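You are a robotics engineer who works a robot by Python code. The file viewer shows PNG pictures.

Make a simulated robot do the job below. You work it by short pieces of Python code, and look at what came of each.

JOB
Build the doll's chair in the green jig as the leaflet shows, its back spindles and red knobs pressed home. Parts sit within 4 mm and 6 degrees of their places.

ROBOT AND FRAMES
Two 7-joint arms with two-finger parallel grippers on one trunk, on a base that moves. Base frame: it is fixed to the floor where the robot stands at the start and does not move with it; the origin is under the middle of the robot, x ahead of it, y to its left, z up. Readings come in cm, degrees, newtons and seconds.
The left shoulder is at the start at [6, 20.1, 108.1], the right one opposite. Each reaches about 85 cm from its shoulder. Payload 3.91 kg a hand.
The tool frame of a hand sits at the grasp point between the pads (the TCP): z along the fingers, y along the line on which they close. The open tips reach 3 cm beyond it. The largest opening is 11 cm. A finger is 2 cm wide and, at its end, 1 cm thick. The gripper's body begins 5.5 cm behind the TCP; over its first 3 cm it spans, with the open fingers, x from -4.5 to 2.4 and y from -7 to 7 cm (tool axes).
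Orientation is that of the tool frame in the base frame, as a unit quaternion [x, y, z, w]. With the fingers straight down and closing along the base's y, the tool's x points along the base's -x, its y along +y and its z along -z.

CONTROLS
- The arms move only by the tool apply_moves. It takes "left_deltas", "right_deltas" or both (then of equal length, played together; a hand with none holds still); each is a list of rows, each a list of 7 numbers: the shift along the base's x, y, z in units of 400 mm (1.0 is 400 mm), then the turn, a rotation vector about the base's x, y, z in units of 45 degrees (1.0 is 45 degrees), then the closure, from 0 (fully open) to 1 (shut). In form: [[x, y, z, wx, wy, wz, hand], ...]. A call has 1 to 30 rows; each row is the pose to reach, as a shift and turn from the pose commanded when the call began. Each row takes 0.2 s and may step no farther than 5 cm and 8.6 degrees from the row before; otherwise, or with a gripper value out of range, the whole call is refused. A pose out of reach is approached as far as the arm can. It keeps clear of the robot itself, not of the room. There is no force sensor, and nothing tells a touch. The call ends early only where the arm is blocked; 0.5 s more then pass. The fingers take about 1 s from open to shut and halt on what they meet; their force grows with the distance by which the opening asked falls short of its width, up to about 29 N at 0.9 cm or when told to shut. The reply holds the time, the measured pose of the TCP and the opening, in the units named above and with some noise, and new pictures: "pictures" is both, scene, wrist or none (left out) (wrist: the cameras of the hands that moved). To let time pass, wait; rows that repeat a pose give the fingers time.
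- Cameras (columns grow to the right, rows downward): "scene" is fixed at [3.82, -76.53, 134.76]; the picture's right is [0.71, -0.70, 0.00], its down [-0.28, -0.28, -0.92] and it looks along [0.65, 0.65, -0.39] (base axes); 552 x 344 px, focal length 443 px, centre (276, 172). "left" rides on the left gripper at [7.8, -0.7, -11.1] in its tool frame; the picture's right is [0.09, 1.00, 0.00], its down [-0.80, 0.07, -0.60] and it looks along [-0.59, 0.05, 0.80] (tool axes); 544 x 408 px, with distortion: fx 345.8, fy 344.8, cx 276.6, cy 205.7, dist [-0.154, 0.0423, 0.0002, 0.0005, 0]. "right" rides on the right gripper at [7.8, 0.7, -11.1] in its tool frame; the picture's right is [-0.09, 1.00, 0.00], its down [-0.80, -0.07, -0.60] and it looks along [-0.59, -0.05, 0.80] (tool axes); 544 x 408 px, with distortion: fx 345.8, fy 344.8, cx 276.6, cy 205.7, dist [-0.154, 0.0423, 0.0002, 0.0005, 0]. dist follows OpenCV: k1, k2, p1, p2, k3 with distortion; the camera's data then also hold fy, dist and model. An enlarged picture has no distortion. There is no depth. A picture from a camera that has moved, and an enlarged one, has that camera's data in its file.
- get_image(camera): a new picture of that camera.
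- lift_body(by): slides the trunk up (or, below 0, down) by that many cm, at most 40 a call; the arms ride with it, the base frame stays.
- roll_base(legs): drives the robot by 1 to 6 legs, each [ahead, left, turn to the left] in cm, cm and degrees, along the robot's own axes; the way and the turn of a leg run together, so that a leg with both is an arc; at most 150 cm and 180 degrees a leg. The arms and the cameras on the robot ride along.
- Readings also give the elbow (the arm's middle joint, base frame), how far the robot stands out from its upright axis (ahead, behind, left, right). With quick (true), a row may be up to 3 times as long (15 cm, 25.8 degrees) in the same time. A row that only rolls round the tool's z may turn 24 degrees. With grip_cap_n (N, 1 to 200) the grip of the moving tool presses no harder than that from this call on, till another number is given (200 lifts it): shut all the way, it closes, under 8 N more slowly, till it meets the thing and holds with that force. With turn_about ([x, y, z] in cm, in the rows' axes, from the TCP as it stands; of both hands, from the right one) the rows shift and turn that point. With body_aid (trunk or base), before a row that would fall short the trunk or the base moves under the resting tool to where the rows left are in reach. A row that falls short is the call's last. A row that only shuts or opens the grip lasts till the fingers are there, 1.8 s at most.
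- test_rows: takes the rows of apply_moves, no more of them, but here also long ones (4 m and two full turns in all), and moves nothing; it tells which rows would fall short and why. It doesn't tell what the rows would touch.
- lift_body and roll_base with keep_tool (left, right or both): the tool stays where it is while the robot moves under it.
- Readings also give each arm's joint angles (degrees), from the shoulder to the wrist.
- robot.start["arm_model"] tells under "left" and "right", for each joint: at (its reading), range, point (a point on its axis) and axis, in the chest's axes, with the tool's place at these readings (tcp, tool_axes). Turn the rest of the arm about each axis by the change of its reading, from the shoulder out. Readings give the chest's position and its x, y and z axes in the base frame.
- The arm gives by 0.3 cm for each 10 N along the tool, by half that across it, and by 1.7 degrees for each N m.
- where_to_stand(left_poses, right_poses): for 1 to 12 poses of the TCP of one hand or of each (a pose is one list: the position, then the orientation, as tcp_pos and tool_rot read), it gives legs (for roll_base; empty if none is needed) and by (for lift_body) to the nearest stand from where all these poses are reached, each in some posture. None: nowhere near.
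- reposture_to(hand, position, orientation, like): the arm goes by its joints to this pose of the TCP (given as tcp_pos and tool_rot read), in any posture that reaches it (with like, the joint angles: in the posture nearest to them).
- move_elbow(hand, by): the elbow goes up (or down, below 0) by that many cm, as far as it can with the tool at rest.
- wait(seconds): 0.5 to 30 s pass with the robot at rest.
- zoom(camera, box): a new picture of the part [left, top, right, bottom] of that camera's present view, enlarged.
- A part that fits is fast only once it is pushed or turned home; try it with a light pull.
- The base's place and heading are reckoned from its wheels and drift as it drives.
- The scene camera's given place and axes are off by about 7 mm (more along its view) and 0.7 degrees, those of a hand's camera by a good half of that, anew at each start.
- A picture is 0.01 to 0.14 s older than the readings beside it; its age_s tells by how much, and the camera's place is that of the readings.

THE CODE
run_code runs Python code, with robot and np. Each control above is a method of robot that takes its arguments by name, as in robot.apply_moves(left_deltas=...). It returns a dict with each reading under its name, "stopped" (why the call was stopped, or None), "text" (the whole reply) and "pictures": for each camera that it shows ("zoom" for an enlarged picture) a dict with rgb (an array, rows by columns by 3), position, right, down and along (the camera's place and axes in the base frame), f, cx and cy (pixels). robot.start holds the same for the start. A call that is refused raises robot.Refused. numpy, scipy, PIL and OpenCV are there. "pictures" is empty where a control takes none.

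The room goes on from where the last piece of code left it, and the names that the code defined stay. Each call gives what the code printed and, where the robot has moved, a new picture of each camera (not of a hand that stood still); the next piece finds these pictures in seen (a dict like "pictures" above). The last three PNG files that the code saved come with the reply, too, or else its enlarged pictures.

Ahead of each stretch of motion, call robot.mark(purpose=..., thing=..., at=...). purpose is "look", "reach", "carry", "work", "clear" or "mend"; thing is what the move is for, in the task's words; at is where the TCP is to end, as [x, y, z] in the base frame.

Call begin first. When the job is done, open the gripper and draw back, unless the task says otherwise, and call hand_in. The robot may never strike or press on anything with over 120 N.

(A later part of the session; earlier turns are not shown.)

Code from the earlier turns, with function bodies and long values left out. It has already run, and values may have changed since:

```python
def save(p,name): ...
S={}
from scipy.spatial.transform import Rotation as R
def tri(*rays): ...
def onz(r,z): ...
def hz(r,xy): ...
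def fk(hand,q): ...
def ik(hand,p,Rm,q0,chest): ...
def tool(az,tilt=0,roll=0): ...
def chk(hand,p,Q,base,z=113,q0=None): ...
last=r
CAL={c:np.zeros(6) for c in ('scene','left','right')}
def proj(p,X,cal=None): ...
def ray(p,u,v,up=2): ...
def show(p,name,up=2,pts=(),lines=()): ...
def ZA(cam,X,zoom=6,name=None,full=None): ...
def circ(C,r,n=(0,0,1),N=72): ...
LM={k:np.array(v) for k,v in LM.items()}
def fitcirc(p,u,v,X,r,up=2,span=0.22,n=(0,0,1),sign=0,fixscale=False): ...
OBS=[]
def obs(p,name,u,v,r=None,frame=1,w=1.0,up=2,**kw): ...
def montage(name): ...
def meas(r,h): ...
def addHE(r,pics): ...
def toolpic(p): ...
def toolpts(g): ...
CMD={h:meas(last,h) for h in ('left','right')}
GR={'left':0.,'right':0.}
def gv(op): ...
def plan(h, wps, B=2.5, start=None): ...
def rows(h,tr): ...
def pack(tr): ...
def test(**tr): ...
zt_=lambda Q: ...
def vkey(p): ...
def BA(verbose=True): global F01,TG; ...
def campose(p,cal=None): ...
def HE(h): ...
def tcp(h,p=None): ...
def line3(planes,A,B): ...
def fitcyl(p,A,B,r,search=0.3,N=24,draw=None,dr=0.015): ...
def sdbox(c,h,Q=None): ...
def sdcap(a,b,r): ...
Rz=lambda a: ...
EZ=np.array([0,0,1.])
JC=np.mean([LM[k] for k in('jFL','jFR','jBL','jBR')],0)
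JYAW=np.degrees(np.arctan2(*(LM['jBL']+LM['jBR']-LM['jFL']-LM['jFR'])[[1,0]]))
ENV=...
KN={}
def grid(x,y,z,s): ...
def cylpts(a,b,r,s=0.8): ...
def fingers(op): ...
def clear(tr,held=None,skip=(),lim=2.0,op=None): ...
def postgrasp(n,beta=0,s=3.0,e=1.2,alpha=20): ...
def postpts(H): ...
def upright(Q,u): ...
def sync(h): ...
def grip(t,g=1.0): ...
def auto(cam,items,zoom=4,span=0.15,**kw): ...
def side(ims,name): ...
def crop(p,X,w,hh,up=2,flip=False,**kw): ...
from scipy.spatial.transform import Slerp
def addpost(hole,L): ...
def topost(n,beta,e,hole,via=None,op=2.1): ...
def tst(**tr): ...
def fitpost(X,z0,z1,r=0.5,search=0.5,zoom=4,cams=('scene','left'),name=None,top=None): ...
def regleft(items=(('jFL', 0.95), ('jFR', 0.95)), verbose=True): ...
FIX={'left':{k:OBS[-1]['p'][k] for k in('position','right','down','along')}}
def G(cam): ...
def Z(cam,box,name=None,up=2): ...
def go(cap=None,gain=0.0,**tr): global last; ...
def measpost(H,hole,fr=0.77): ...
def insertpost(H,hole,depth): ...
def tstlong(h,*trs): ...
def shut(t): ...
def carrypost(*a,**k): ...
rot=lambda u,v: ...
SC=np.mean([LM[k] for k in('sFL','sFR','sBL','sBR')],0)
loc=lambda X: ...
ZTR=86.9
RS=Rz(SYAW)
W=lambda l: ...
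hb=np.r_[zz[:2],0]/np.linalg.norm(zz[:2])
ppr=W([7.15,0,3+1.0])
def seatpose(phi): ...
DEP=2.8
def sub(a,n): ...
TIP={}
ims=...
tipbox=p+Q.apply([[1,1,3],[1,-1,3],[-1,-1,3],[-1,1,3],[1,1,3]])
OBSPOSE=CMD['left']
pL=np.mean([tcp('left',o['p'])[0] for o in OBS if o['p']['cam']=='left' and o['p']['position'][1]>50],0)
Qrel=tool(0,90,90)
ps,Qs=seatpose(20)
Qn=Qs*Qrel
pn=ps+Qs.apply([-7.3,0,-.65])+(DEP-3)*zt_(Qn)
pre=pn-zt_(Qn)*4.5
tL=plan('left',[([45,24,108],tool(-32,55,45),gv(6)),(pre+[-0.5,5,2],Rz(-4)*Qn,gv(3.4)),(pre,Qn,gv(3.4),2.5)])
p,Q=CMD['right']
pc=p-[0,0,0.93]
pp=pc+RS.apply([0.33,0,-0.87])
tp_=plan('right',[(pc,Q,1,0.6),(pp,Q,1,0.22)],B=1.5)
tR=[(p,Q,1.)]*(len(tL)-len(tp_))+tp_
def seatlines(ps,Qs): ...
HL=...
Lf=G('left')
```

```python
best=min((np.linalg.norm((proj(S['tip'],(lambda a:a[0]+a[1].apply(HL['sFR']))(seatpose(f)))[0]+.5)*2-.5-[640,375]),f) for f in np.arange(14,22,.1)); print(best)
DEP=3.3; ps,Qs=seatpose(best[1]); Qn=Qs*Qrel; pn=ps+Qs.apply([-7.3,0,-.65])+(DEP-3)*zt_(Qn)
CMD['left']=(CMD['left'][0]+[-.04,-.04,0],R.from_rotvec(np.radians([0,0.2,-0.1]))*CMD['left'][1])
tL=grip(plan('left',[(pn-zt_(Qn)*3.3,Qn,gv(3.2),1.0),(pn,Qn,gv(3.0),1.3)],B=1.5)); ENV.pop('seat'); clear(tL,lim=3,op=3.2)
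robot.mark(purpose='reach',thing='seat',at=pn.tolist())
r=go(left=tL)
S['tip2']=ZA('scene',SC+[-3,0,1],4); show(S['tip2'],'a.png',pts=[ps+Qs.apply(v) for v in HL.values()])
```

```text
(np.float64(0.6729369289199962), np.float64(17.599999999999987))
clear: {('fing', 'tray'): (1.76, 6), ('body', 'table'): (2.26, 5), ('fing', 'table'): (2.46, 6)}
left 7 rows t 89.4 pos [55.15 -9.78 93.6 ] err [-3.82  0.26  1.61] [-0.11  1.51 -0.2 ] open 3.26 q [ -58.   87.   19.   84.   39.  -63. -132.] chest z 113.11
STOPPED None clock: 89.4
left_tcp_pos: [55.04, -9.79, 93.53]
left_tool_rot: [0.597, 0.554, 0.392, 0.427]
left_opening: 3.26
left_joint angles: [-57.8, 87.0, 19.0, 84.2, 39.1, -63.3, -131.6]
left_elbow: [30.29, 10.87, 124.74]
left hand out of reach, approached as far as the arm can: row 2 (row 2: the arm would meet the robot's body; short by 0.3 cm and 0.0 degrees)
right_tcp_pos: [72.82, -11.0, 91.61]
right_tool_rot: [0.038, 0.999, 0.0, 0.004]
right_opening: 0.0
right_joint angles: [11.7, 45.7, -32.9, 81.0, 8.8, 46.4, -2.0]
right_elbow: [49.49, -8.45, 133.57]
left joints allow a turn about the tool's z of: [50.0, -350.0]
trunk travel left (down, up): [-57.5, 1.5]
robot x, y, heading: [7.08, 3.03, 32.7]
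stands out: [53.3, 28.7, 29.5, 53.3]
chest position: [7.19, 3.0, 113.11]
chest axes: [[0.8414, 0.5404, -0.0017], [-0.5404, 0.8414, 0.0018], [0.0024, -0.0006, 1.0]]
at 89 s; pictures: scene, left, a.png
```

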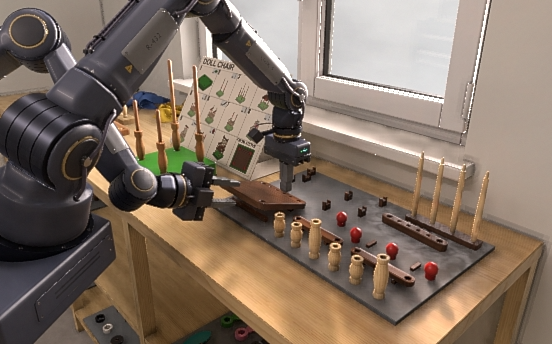

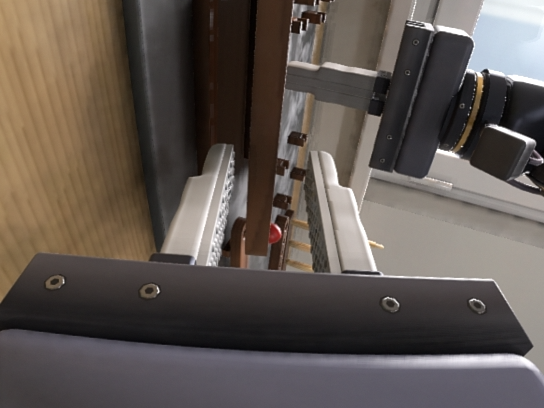

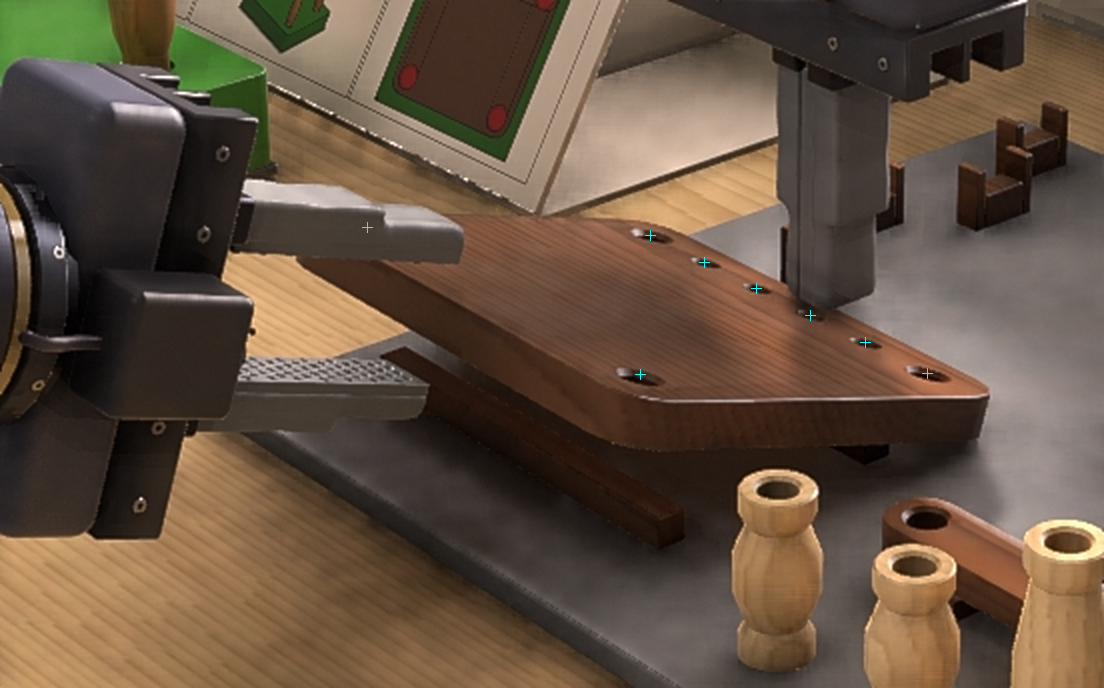

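```python
pa,Qa=tcp('left'); pb,Qb=meas(last,'left'); CMD['left']=((2*pa+pb)/3,R.concatenate([Qa,Qb]).mean()); GR['left']=gv(3.25)
p,Q=CMD['left']; print(p,pn)
def tst(**tr):
    a,n=pack(tr); r=robot.test_rows(**a); return n,r['text'][:330]
print('direct',tst(left=plan('left',[(pn,Qn,gv(3.0),1.3)],B=1.5)))
print('fwd first',tst(left=plan('left',[(p+zt_(Q)*2,Q,gv(3.2),1.3),(pn,Qn,gv(3.0),1.3)],B=1.5)))
for daz in (-5,-10,-15):
    Q2=Qs*tool(daz,90,90); p2=ps+Qs.apply([-7.3,0,-.65])+(DEP-3)*zt_(Q2)
    print(daz,tst(left=plan('left',[(p2,Q2,gv(3.0),1.3)],B=1.5)))
```

```text
[55.15 -9.78 93.6 ] [ 58.96 -10.04  91.99]
direct (5, "left hand would fall short: row 2, 3, 4, 5 (row 2: the arm would meet the robot's body; short by 1.1 cm and 0.0 degrees; another posture of the arm reaches the last pose; with body_aid the robot looks for a place from which the rows are in reach)")
fwd first (5, 'every row is in reach')
-5 (5, "left hand would fall short: row 2, 3, 4, 5 (row 2: the arm would meet the robot's body; short by 1.3 cm and 2.0 degrees; another posture of the arm reaches the last pose; with body_aid the robot looks for a place from which the rows are in reach)")
-10 (5, "left hand would fall short: row 2, 3, 4, 5 (row 2: the arm would meet the robot's body; short by 1.3 cm and 3.0 degrees; another posture of the arm reaches the last pose; with body_aid the robot looks for a place from which the rows are in reach)")
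-15 (5, "left hand would fall short: row 2, 3, 4, 5 (row 2: the arm would meet the robot's body; short by 1.4 cm and 5.0 degrees; another posture of the arm reaches the last pose; with body_aid the robot looks for a place from which the rows are in reach)")
at 89 s; pictures: scene
```

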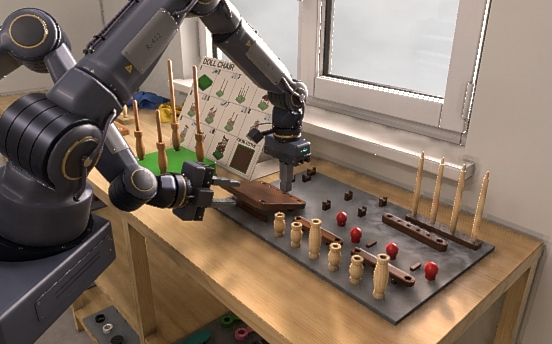

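```python
tL=grip(plan('left',[(p+zt_(Q)*2,Q,gv(3.2),1.3),(pn,Qn,gv(3.0),1.3)],B=1.5))
Hs=(Qn.inv().apply(ps-pn),Qn.inv()*Qs)    # seat in the left tool
def seatat(c,Qw): Qt=Qw*Hs[1].inv(); return c-Qt.apply(Hs[0]),Qt
RJ=Rz(JYAW); ZL=115.53; ZS=106.32; ZC=98.1
ptop,Qt=seatat(np.r_[JC[:2],ZL+1.3+0.9],RJ)
def carryseat(pn,Qn):
    sl=Slerp([0,1],R.concatenate([Qn,Qt]))
    return shut(plan('left',[(pn+[0.3,0.3,4],Qn,1,1.8),([57.5,-4,108],sl(.7),1,3.5,4),([56.3,3,119],Qt,1,3.5,4),(ptop+[0,-2,1.8],Qt,1,3.5),(ptop,Qt,1,1.2)],start=(pn,Qn),B=3))
tC=carryseat(pn,Qn)
seatpts=Hs[0]+Hs[1].apply(grid((-7.3,7.3),(-8.2,8.2),(-1.3,0),0.6))
for k,z in (('jBL',ZL),('jBR',ZL),('jFL',ZS),('jFR',ZS)): ENV['P'+k]=sdcap([*LM[k][:2],ZC],[*LM[k][:2],z],.51)
clear(tC[1:],seatpts,lim=4,op=1.3)
pr,Qr=CMD['right']; Qsl=tool(-94,-27); hov=LM['s2']-zt_(Qsl)*9
tR=plan('right',[(pr+[0.3,-0.3,3],Qr,1,2),([66,-24,103],tool(-45,-12),gv(2)),(hov,Qsl,gv(3.6),3.5)]); clear(tR,lim=3)
low=[(seatat(np.r_[JC[:2],z],RJ)[0],Qt,1) for z in (112,106,99.4)]
L=sub(tL,3); L=L+[L[-1]]*7+sub(tC,14)+low; Rr=[(pr,Qr,1)]*3+sub(tR,7)
print(tst(left=L,right=Rr),len(tC))
```

```text
clear: {('body', 'table'): (3.49, 0), ('fing', 'tray'): (3.89, 0), ('held', 'table'): (2.13, 0), ('held', 'tray'): (1.43, 0), ('held', 's1'): (3.26, 0), ('held', 'PjBR'): (0.9, 18), ('held', 'PjBL'): (0.9, 18)}
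clear: {('fing', 'table'): (2.74, 0), ('fing', 'tray'): (2.04, 0), ('fing', 's3'): (2.35, 15)}
(27, 'every row is in reach') 20
at 89 s; pictures: scene
```

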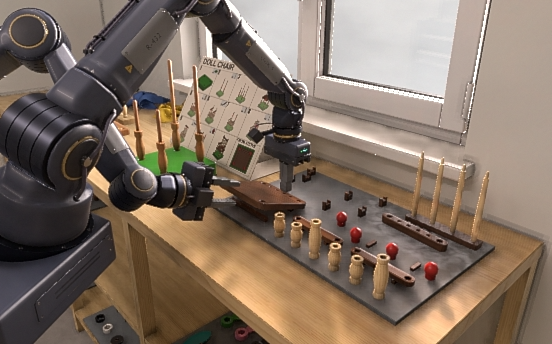

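```python
robot.mark(purpose='reach',thing='seat',at=pn.tolist())
r=go(left=tL)
S['tip2']=ZA('scene',SC+[-3,0,1],4); show(S['tip2'],'a.png',pts=[ps+Qs.apply(v) for v in HL.values()])
S['Lpinch']=G('left'); show(S['Lpinch'],None,lines=[np.linspace(a,b,8) for L in seatlines(ps,Qs) for a,b in zip(L[:-1],L[1:])]).rotate(90,expand=True).save('b.png')
```

```text
left 6 rows t 91.5 pos [ 58.92 -10.07  91.99] err [-0.04 -0.03  0.  ] [ 0.19 -0.12  0.02] open 1.41 q [ -57.   92.   18.   75.   37.  -60. -133.] chest z 113.1
at 92 s; pictures: scene, left, a.png, b.png
```

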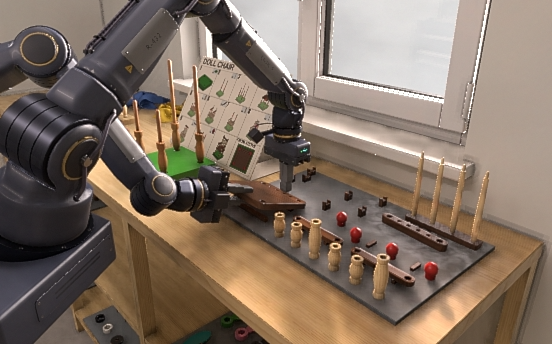

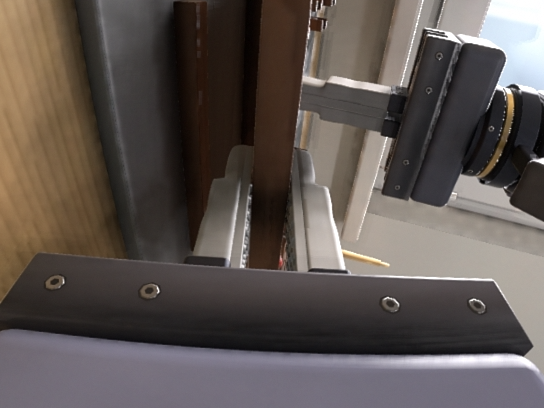

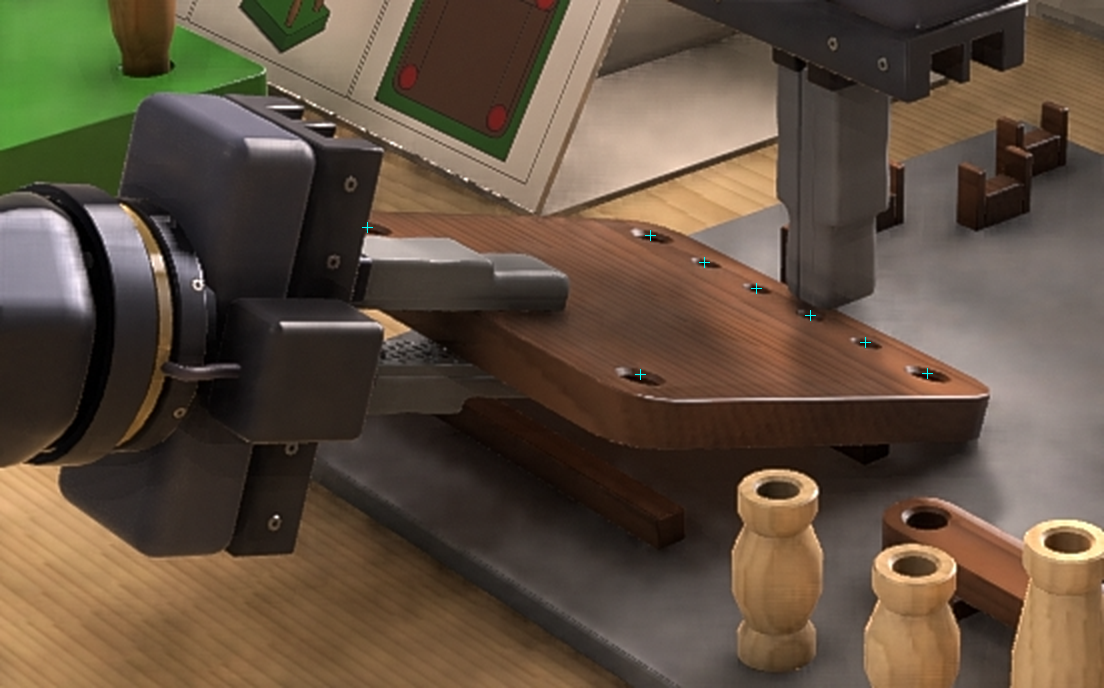

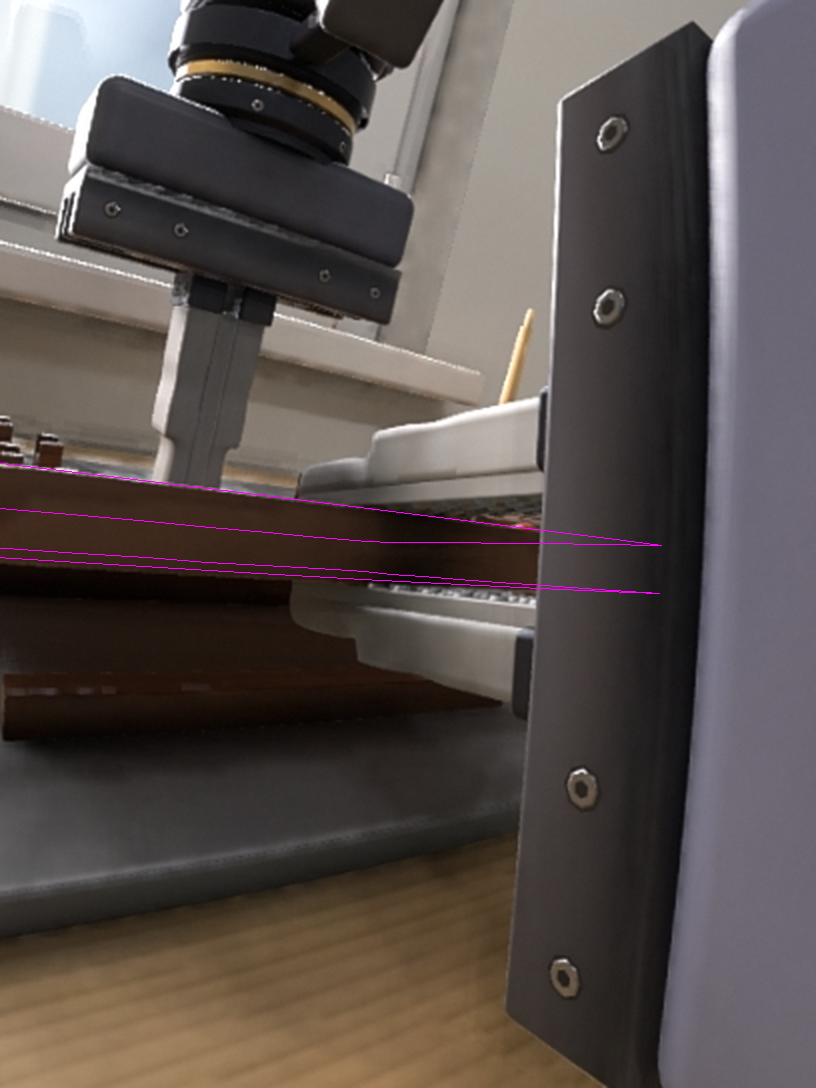

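```python
TS=1.4
tC=carryseat(pn,Qn); L=[(pn,Qn,1.)]*9+tC
print(tst(left=L,right=tR), tR[8][0],tR[11][0],L[11][0])
robot.mark(purpose='carry',thing='seat',at=ptop.tolist())
r=go(left=L,right=tR)
def seatnow():
    p,Q=CMD['left']; return p+Q.apply(Hs[0]),Q*Hs[1]
ps,Qs=seatnow(); tips=[[*LM[k][:2],z] for k,z in (('jBL',ZL),('jBR',ZL),('jFL',ZS),('jFR',ZS))]
S['top']=ZA('scene',ps+[2,0,-2],4.5); show(S['top'],'a.png',pts=[ps+Qs.apply(v) for v in HL.values()]+tips)
S['Ltop']=G('left'); show(S['Ltop'],None,pts=tips,lines=[np.linspace(a,b,8) for L in seatlines(ps,Qs) for a,b in zip(L[:-1],L[1:])]).rotate(90,expand=True).save('b.png')
```

```text
(29, 'every row is in reach') [ 65.09 -24.82 102.45] [ 61.5  -28.43 101.04] [59.1  -9.68 94.82]
left 29 rows t 97.6 pos [ 54.99  22.21 117.03] err [-0.11  0.06 -0.05] [0.22 0.13 0.23] open 1.41 q [ -23.   39.   12.  118.    0.  -56. -115.] chest z 113.09
right 29 rows t 97.6 pos [ 58.27 -31.53  99.6 ] err [-0.01  0.07 -0.03] [-0.23  0.03 -0.35] open 3.63 q [ 39.  28. -46.  90.  38.  73.  30.] chest z 113.09
at 98 s; pictures: scene, right, left, a.png, b.png
```

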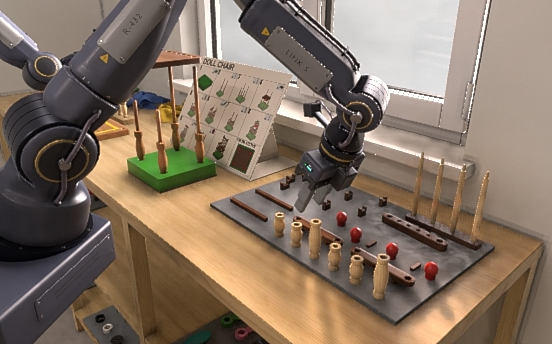

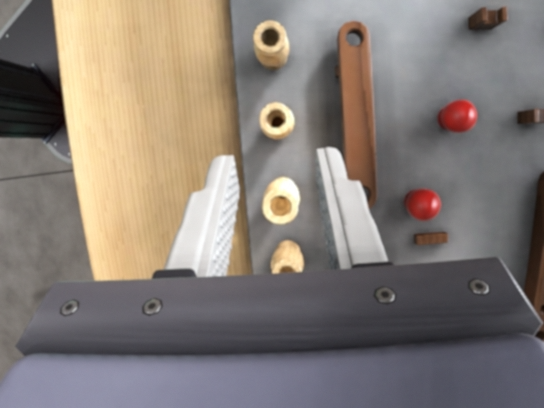

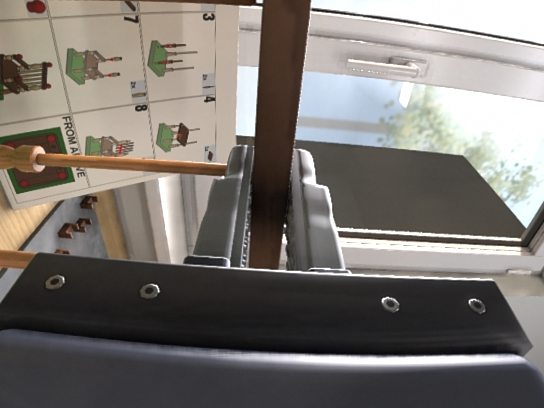

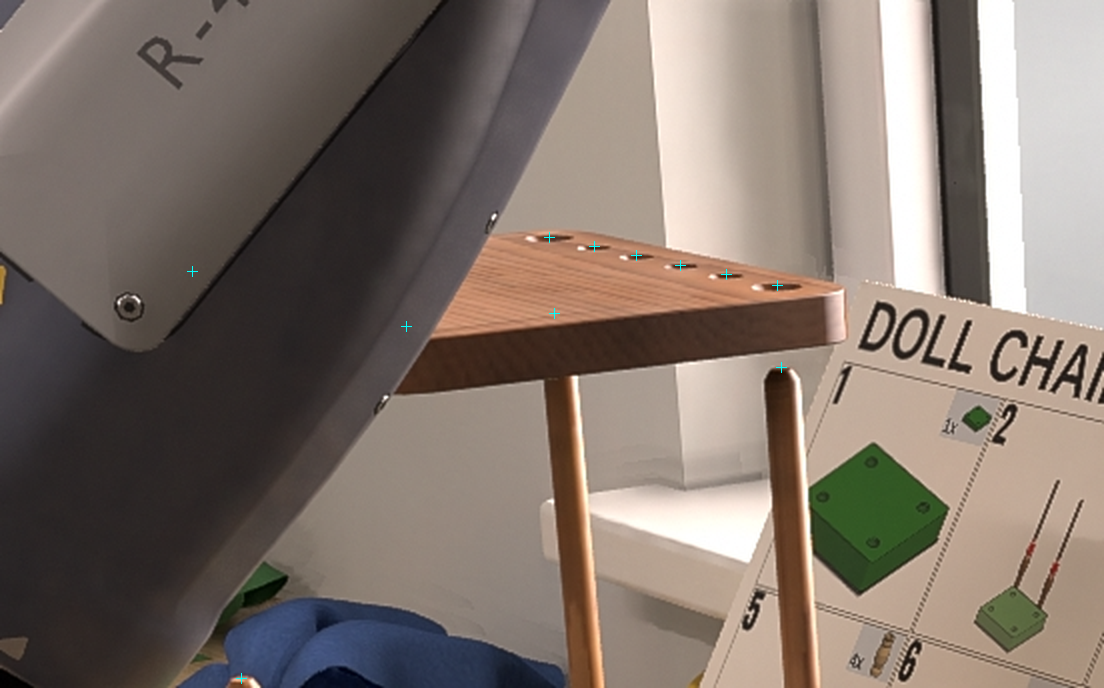

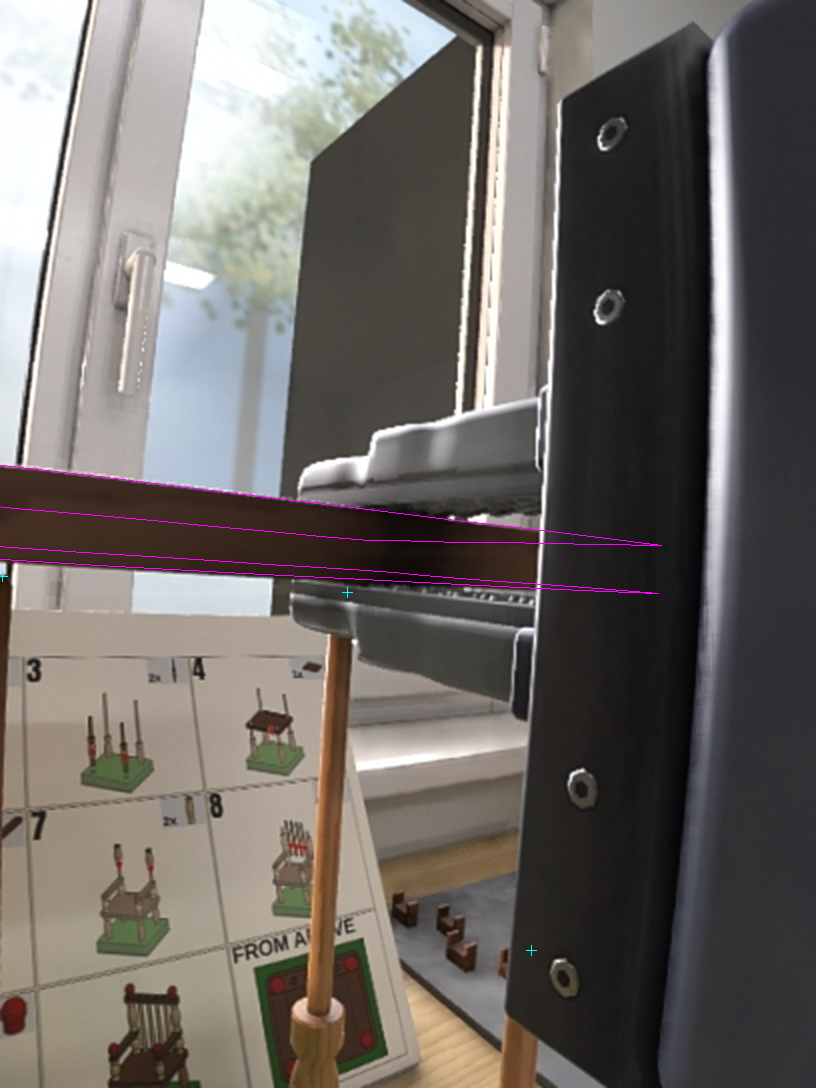

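```python
def withpose(p,h):
    # a hand picture with the camera placed by the commanded pose
    pc,Qc=CMD[h]; t,Qh=HE(h); M=(Qc*Qh).as_matrix(); q=dict(p); q.update(position=pc+Qc.apply(t),right=M[:,0],down=M[:,1],along=M[:,2]); return q
ims=[]
for k,n in (('jBR','sBR'),('jBL','sBL')):
    X=ps+Qs.apply(HL[n]); P=ZA('scene',X,6); u,v=proj(P,X)[0]; c,rr,E=fitcirc(P,u,v,X,0.7,1,0.2,fixscale=True)
    o,d=ray(P,*c,1); print(n,'scene offset',o+d*((X-o)@d)-X)
    ims.append(crop(P,X,270,200,pts=[X]).resize((540,400)))
side(ims,'a.png'); ims=[]
for k,box in (('jBR',[90,110,250,230]),('jBL',[100,0,270,60])):
    P=withpose(Z('left',box),'left'); d=[]; A=np.r_[LM[k][:2],108.5];B=np.r_[LM[k][:2],113.3]
    m,c,rr=fitcyl(P,A,B,.505,.45,draw=d); X=ps+Qs.apply(HL['s'+k[1:]]); print(k,m,'hole to the post plane',c-m@X); ims.append(show(P,None,1,lines=d))
side(ims,'b.png')
```

```text
sBR scene offset [-0.03  0.01 -0.04]
sBL scene offset [-0.01  0.   -0.02]
jBR [-0.57 -0.82  0.  ] hole to the post plane -0.05512097727774545
jBL [-0.13 -0.99 -0.  ] hole to the post plane 0.007420304778186448
at 98 s; pictures: a.png, b.png
```

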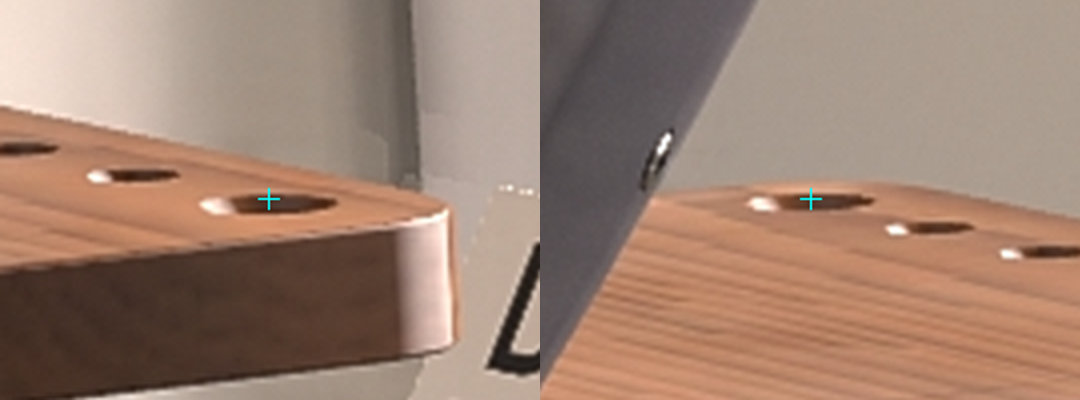

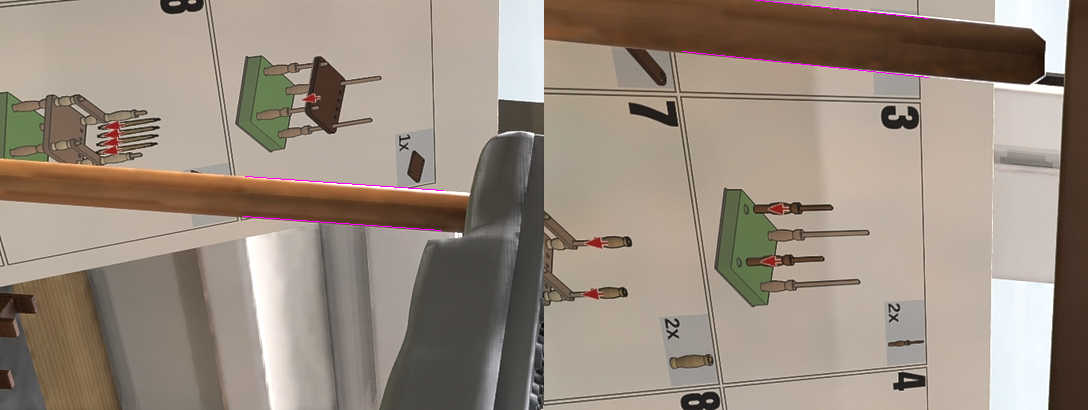

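```python
p,Q=CMD['left']; p=p+[0.03,0.02,0]; zb=ps[2]-0.05-1.35   # the seat's underside now
at=lambda z:p+[0,0,z-zb]
t=shut(plan('left',[(at(ZL+0.2),Q,1,0.5),(at(ZL-1.6),Q,1,0.45),(at(ZS+0.7),Q,1,1.2)],B=2))
t2=shut(plan('left',[(at(ZS-1.4),Q,1,0.45),(at(ZC+0.8),Q,1,1.2),(at(ZC+0.05),Q,1,0.4)],B=2,start=(at(ZS+.7),Q)))
n,txt=tst(left=t+t2); print(n,txt)
if txt.startswith('every'):
    robot.mark(purpose='carry',thing='seat',at=at(ZC).tolist())
    r=go(left=t); ps,Qs=seatnow()
    S['top']=ZA('scene',ps+[0,0,0],4); show(S['top'],'a.png',pts=[ps+Qs.apply(v) for v in HL.values()]+tips)
```

```text
27 every row is in reach
left 13 rows t 100.7 pos [ 55.14  22.26 107.81] err [0.01 0.09 0.04] [0.28 0.09 0.27] open 1.41 q [ -19.   55.   10.  118.   -7.  -70. -114.] chest z 113.12
at 101 s; pictures: scene, left, a.png
```

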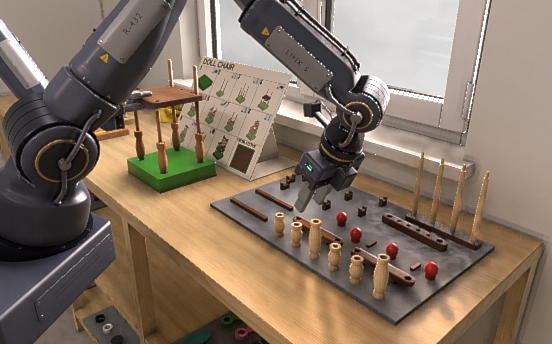

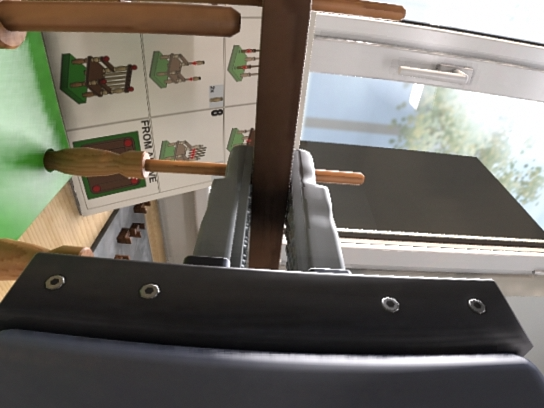

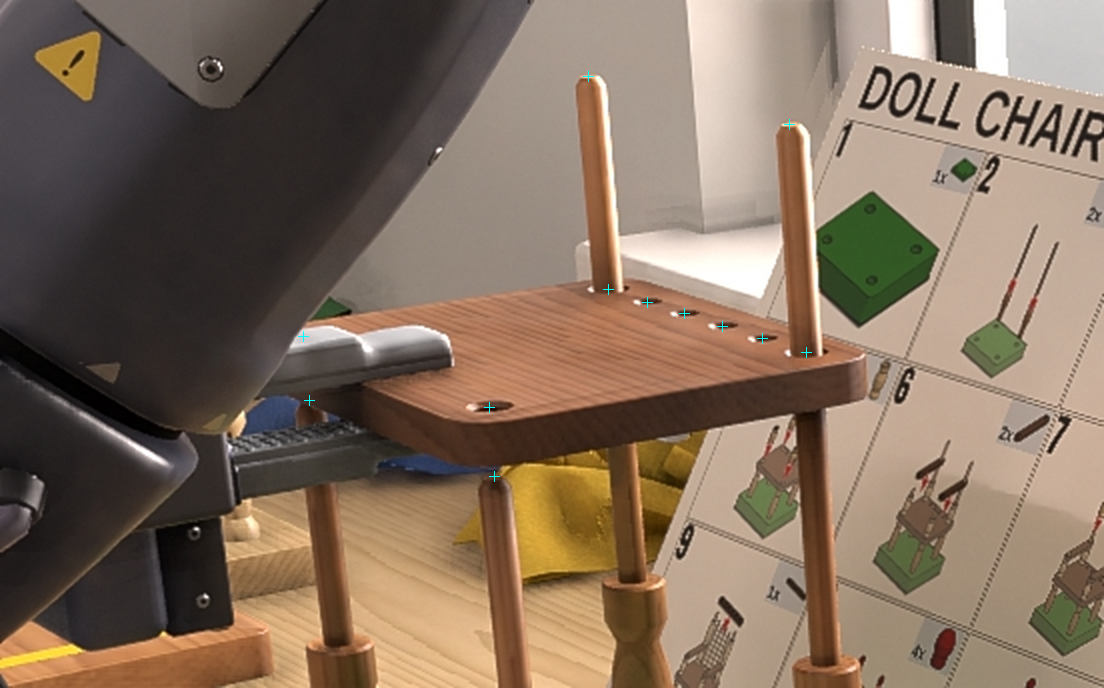

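```python
p=p+[-0.04,0.0,0]
t2=shut(plan('left',[(at(ZS+0.3),Q,1,0.45),(at(ZS-1.4),Q,1,0.45),(at(ZC+0.8),Q,1,1.2),(at(ZC+0.05),Q,1,0.4)],B=2))
r=go(left=t2); ps,Qs=seatnow()
S['top']=ZA('scene',ps+[0,0,4],3.2); show(S['top'],'a.png',pts=[ps+Qs.apply(v) for v in HL.values()]+tips)
ZA('scene',np.r_[LM['jFR'][:2],98.5],6,'b.png');
```

```text
left 14 rows t 103.7 pos [55.02 22.16 98.98] err [-0.07 -0.01  0.08] [0.18 0.07 0.24] open 1.41 q [ -18.   70.    6.  113.  -13.  -80. -113.] chest z 113.12
at 104 s; pictures: scene, left, a.png, b.png
```

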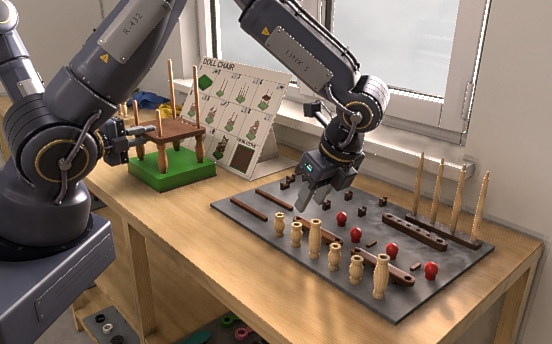

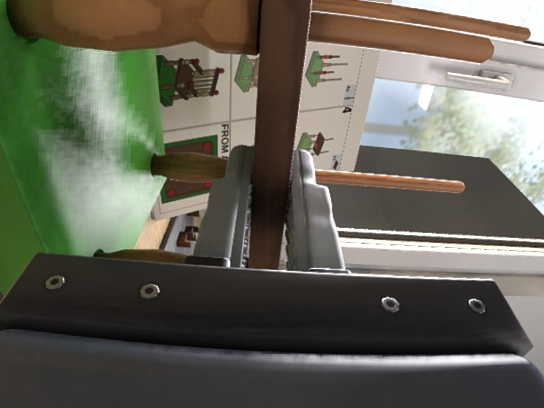

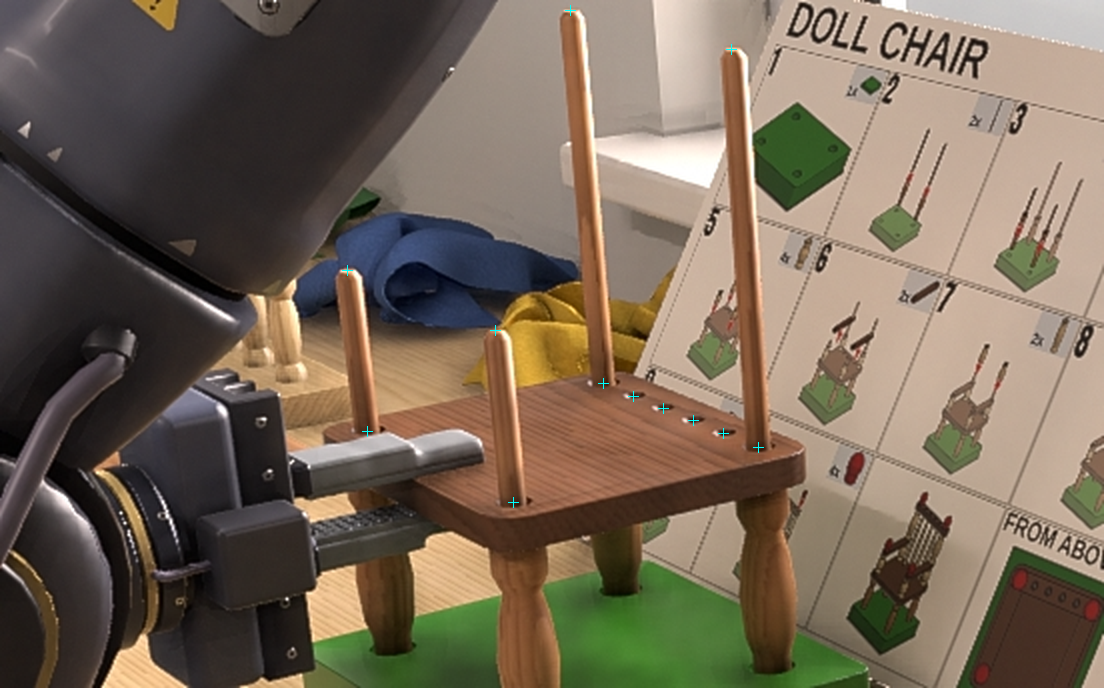

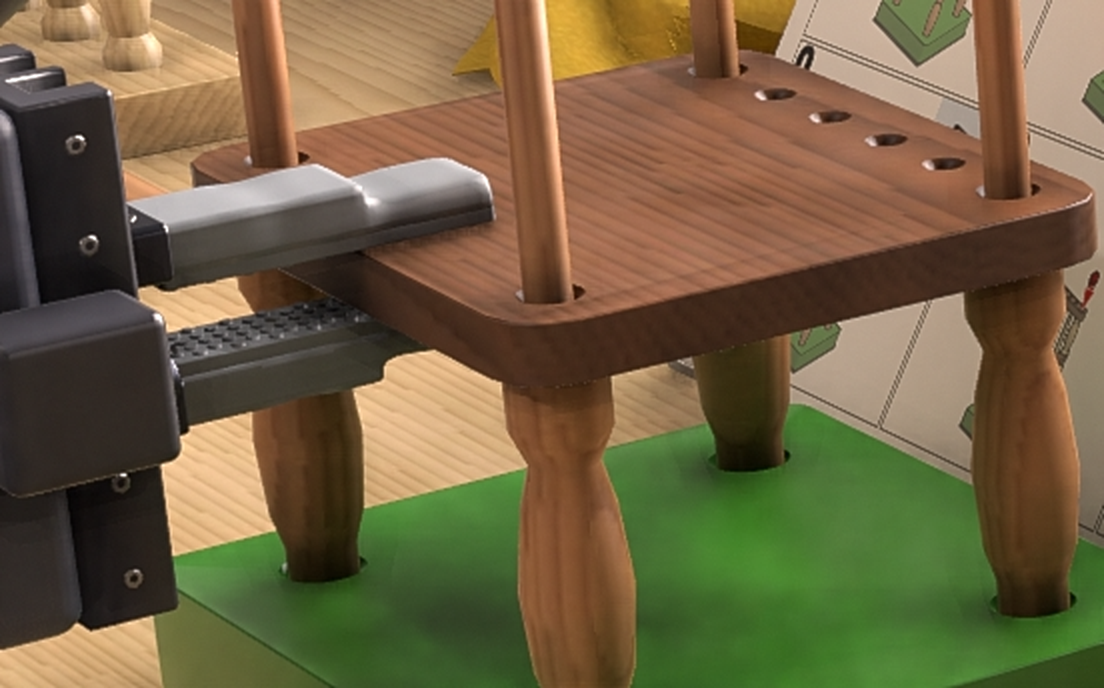

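```python
for k in list(LM):
    pass
S['R5']=withpose(Z('right',[220,0,480,260]),'right'); show(S['R5'],'a.png',pts=[LM[k] for k in('s1','s2','s3','s4','a1L')]+[KN[k]+[0,0,1.9] for k in KN])
S['sl2']=Z('scene',[265,200,425,305]); show(S['sl2'],'b.png',pts=[LM[k] for k in('s1','s2','s3','s4','s5','s6','a1L')])
p,Q=CMD['left']; OBS2=(OBSPOSE[0]+[0,0,3.5],tool(-58,43))
GR['left']=gv(3.4)
tL=plan('left',[(p-zt_(Q)*5,Q,gv(3.4),2),([46,33,108],tool(-25,70,55),gv(6)),(OBS2[0],OBS2[1],0)])
ENV['seat']=sdbox(np.r_[JC[:2],98.85],[7.3,8.2,.7],RJ); clear(tL,lim=4); print(tst(left=tL))
```

```text
clear: {('fing', 'seat'): (0.89, 2)}
(17, 'every row is in reach')
at 104 s; pictures: scene, a.png, b.png
```

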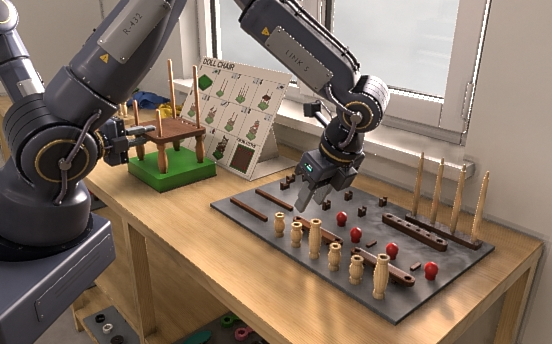

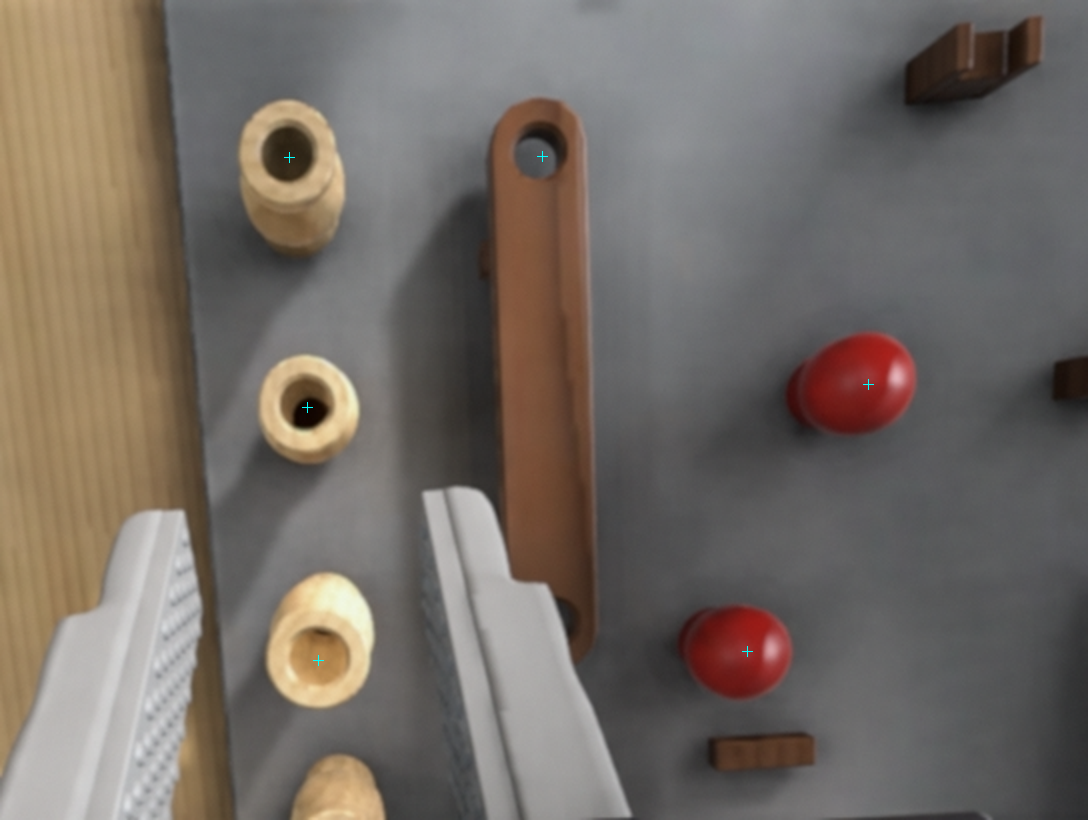

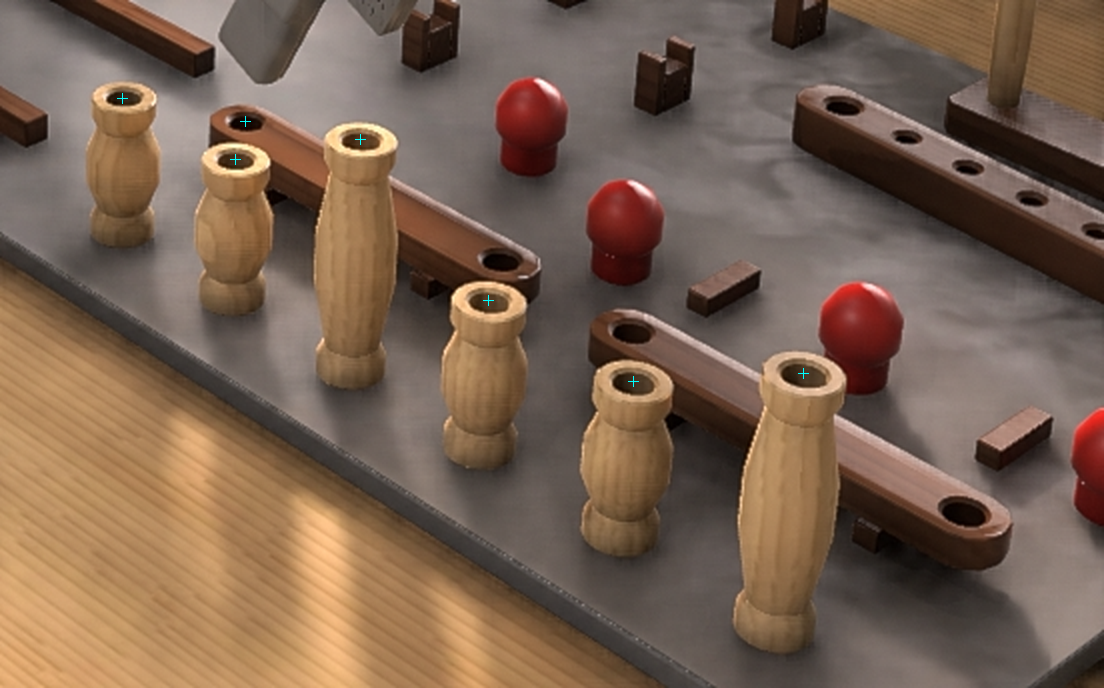

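```python
ZSEAT=99.55
def sleevegrasp(n,Q=None):
    Q=Q or tool(-94,-27); Lh=LM[n][2]-ZTR; Gp=LM[n]-0.4*EZ+[0,0.04,0]; p=Gp-2.2*zt_(Q)
    return p,Q,dict(bot=Q.inv().apply(Gp-(Lh-0.4)*EZ-p),u=Q.inv().apply(EZ),L=Lh)
def sleevepts(H): return cylpts(H['bot'],H['bot']+H['L']*H['u'],1.1,.6)
def carry(pg,Qg,pf,Qf,via,lift=4,drop=2.0,v=4.4):
    sl=Slerp([0,1],R.concatenate([Qg,Qf])); n=len(via)
    return shut(plan('right',[(pg+[0,0,lift],Qg,1,2.4)]+[(a,sl((i+1)/(n+1)),1,v) for i,a in enumerate(via)]+[(pf+[0,0,drop],Qf,1,v),(pf,Qf,1,1.2)],start=(pg,Qg)))
pg,Qg,H=sleevegrasp('s2'); print(H['L'])
tR=grip(plan('right',[(pg-zt_(Qg)*2.5,Qg,gv(3.4),2),(pg,Qg,gv(3.4),1.2)],B=2)); clear(tR,lim=2.5,skip=('s2',),op=3.5)
Qf=tool(-94,-27); atb=lambda k,z,Qf,H:np.r_[LM[k][:2],z]-Qf.apply(H['bot'])
pf=atb('jBL',ZL+0.7,Qf,H); tC=carry(pg,Qg,pf,Qf,[[60,-12,113],[63,8,123.5]]); clear(tC[2:],sleevepts(H),lim=4,skip=('s2',),op=2)
low=[(atb('jBL',z,Qf,H),Qf,1) for z in (112,108,104,ZSEAT+0.1)]; clear(low,lim=4,op=3)
print(tstlong('right',tR,tC,low))
```

```text
4.711310185839025
clear: {('fing', 's3'): (1.55, 5), ('body', 's3'): (2.05, 6)}
clear: {('fing', 's1'): (3.96, 0), ('fing', 's3'): (3.97, 0), ('held', 's1'): (1.55, 0), ('held', 's3'): (3.84, 0), ('held', 'PjBR'): (2.24, 12), ('held', 'PjBL'): (0.92, 18), ('fing', 'PjBL'): (3.89, 18)}
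clear: {('fing', 'PjBL'): (0.99, 0), ('body', 'PjBL'): (0.91, 3), ('body', 'PjBR'): (0.78, 3), ('fing', 'seat'): (3.24, 3)}
(30, 'every row is in reach')
at 104 s; pictures: scene
```

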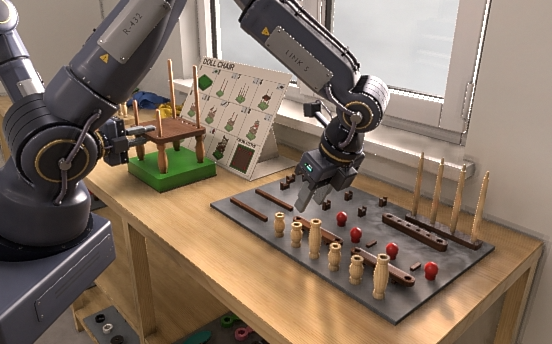

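```python
p,Q=CMD['left']
robot.mark(purpose='clear',thing='seat',at=OBS2[0].tolist())
r=go(left=[(p,Q,gv(3.4))])
tR0=plan('right',[(pg-zt_(Qg)*2.5,Qg,gv(3.4),2),(pg,Qg,gv(3.4),1.2)],B=2)
tR=[(*CMD['right'],GR['right'])]*(len(tL)-len(tR0))+tR0; tR=grip(tR)
n,txt=tst(left=tL,right=tR); print(txt)
robot.mark(purpose='reach',thing='short sleeve',at=pg.tolist())
if txt.startswith('every'): r=go(left=tL,right=tR)
auto('left',[]) ; P=Z('left',[185,0,375,142]); S['L3']=P
ps,Qs=np.r_[JC[:2],ZSEAT],RJ
show(P,'a.png',pts=[LM[k] for k in('jFL','jFR','jBL','jBR')]+[ps+Qs.apply(v) for v in HL.values()]+tips)
Z('right',[200,90,350,203],'b.png');
```

```text
left 1 rows t 104.5 pos [55.04 22.14 98.99] err [-0.05 -0.03  0.09] [-0.14 -0.13  0.25] open 3.38 q [ -18.   70.    6.  113.  -13.  -80. -112.] chest z 113.12
every row is in reach
left 18 rows t 109.0 pos [ 47.07  44.93 119.55] err [0.05 0.01 0.11] [ 0.36 -0.01  0.03] open 10.88 q [  -7.   35.  -12.   64. -150.  -84.   82.] chest z 113.03
right 18 rows t 109.0 pos [ 58.52 -28.59  93.28] err [ 0.03 -0.11  0.11] [-0.32  0.1  -0.27] open 1.89 q [ 39.  35. -44.  95.  44.  64.  25.] chest z 113.03
at 109 s; pictures: scene, right, left, a.png, b.png
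```

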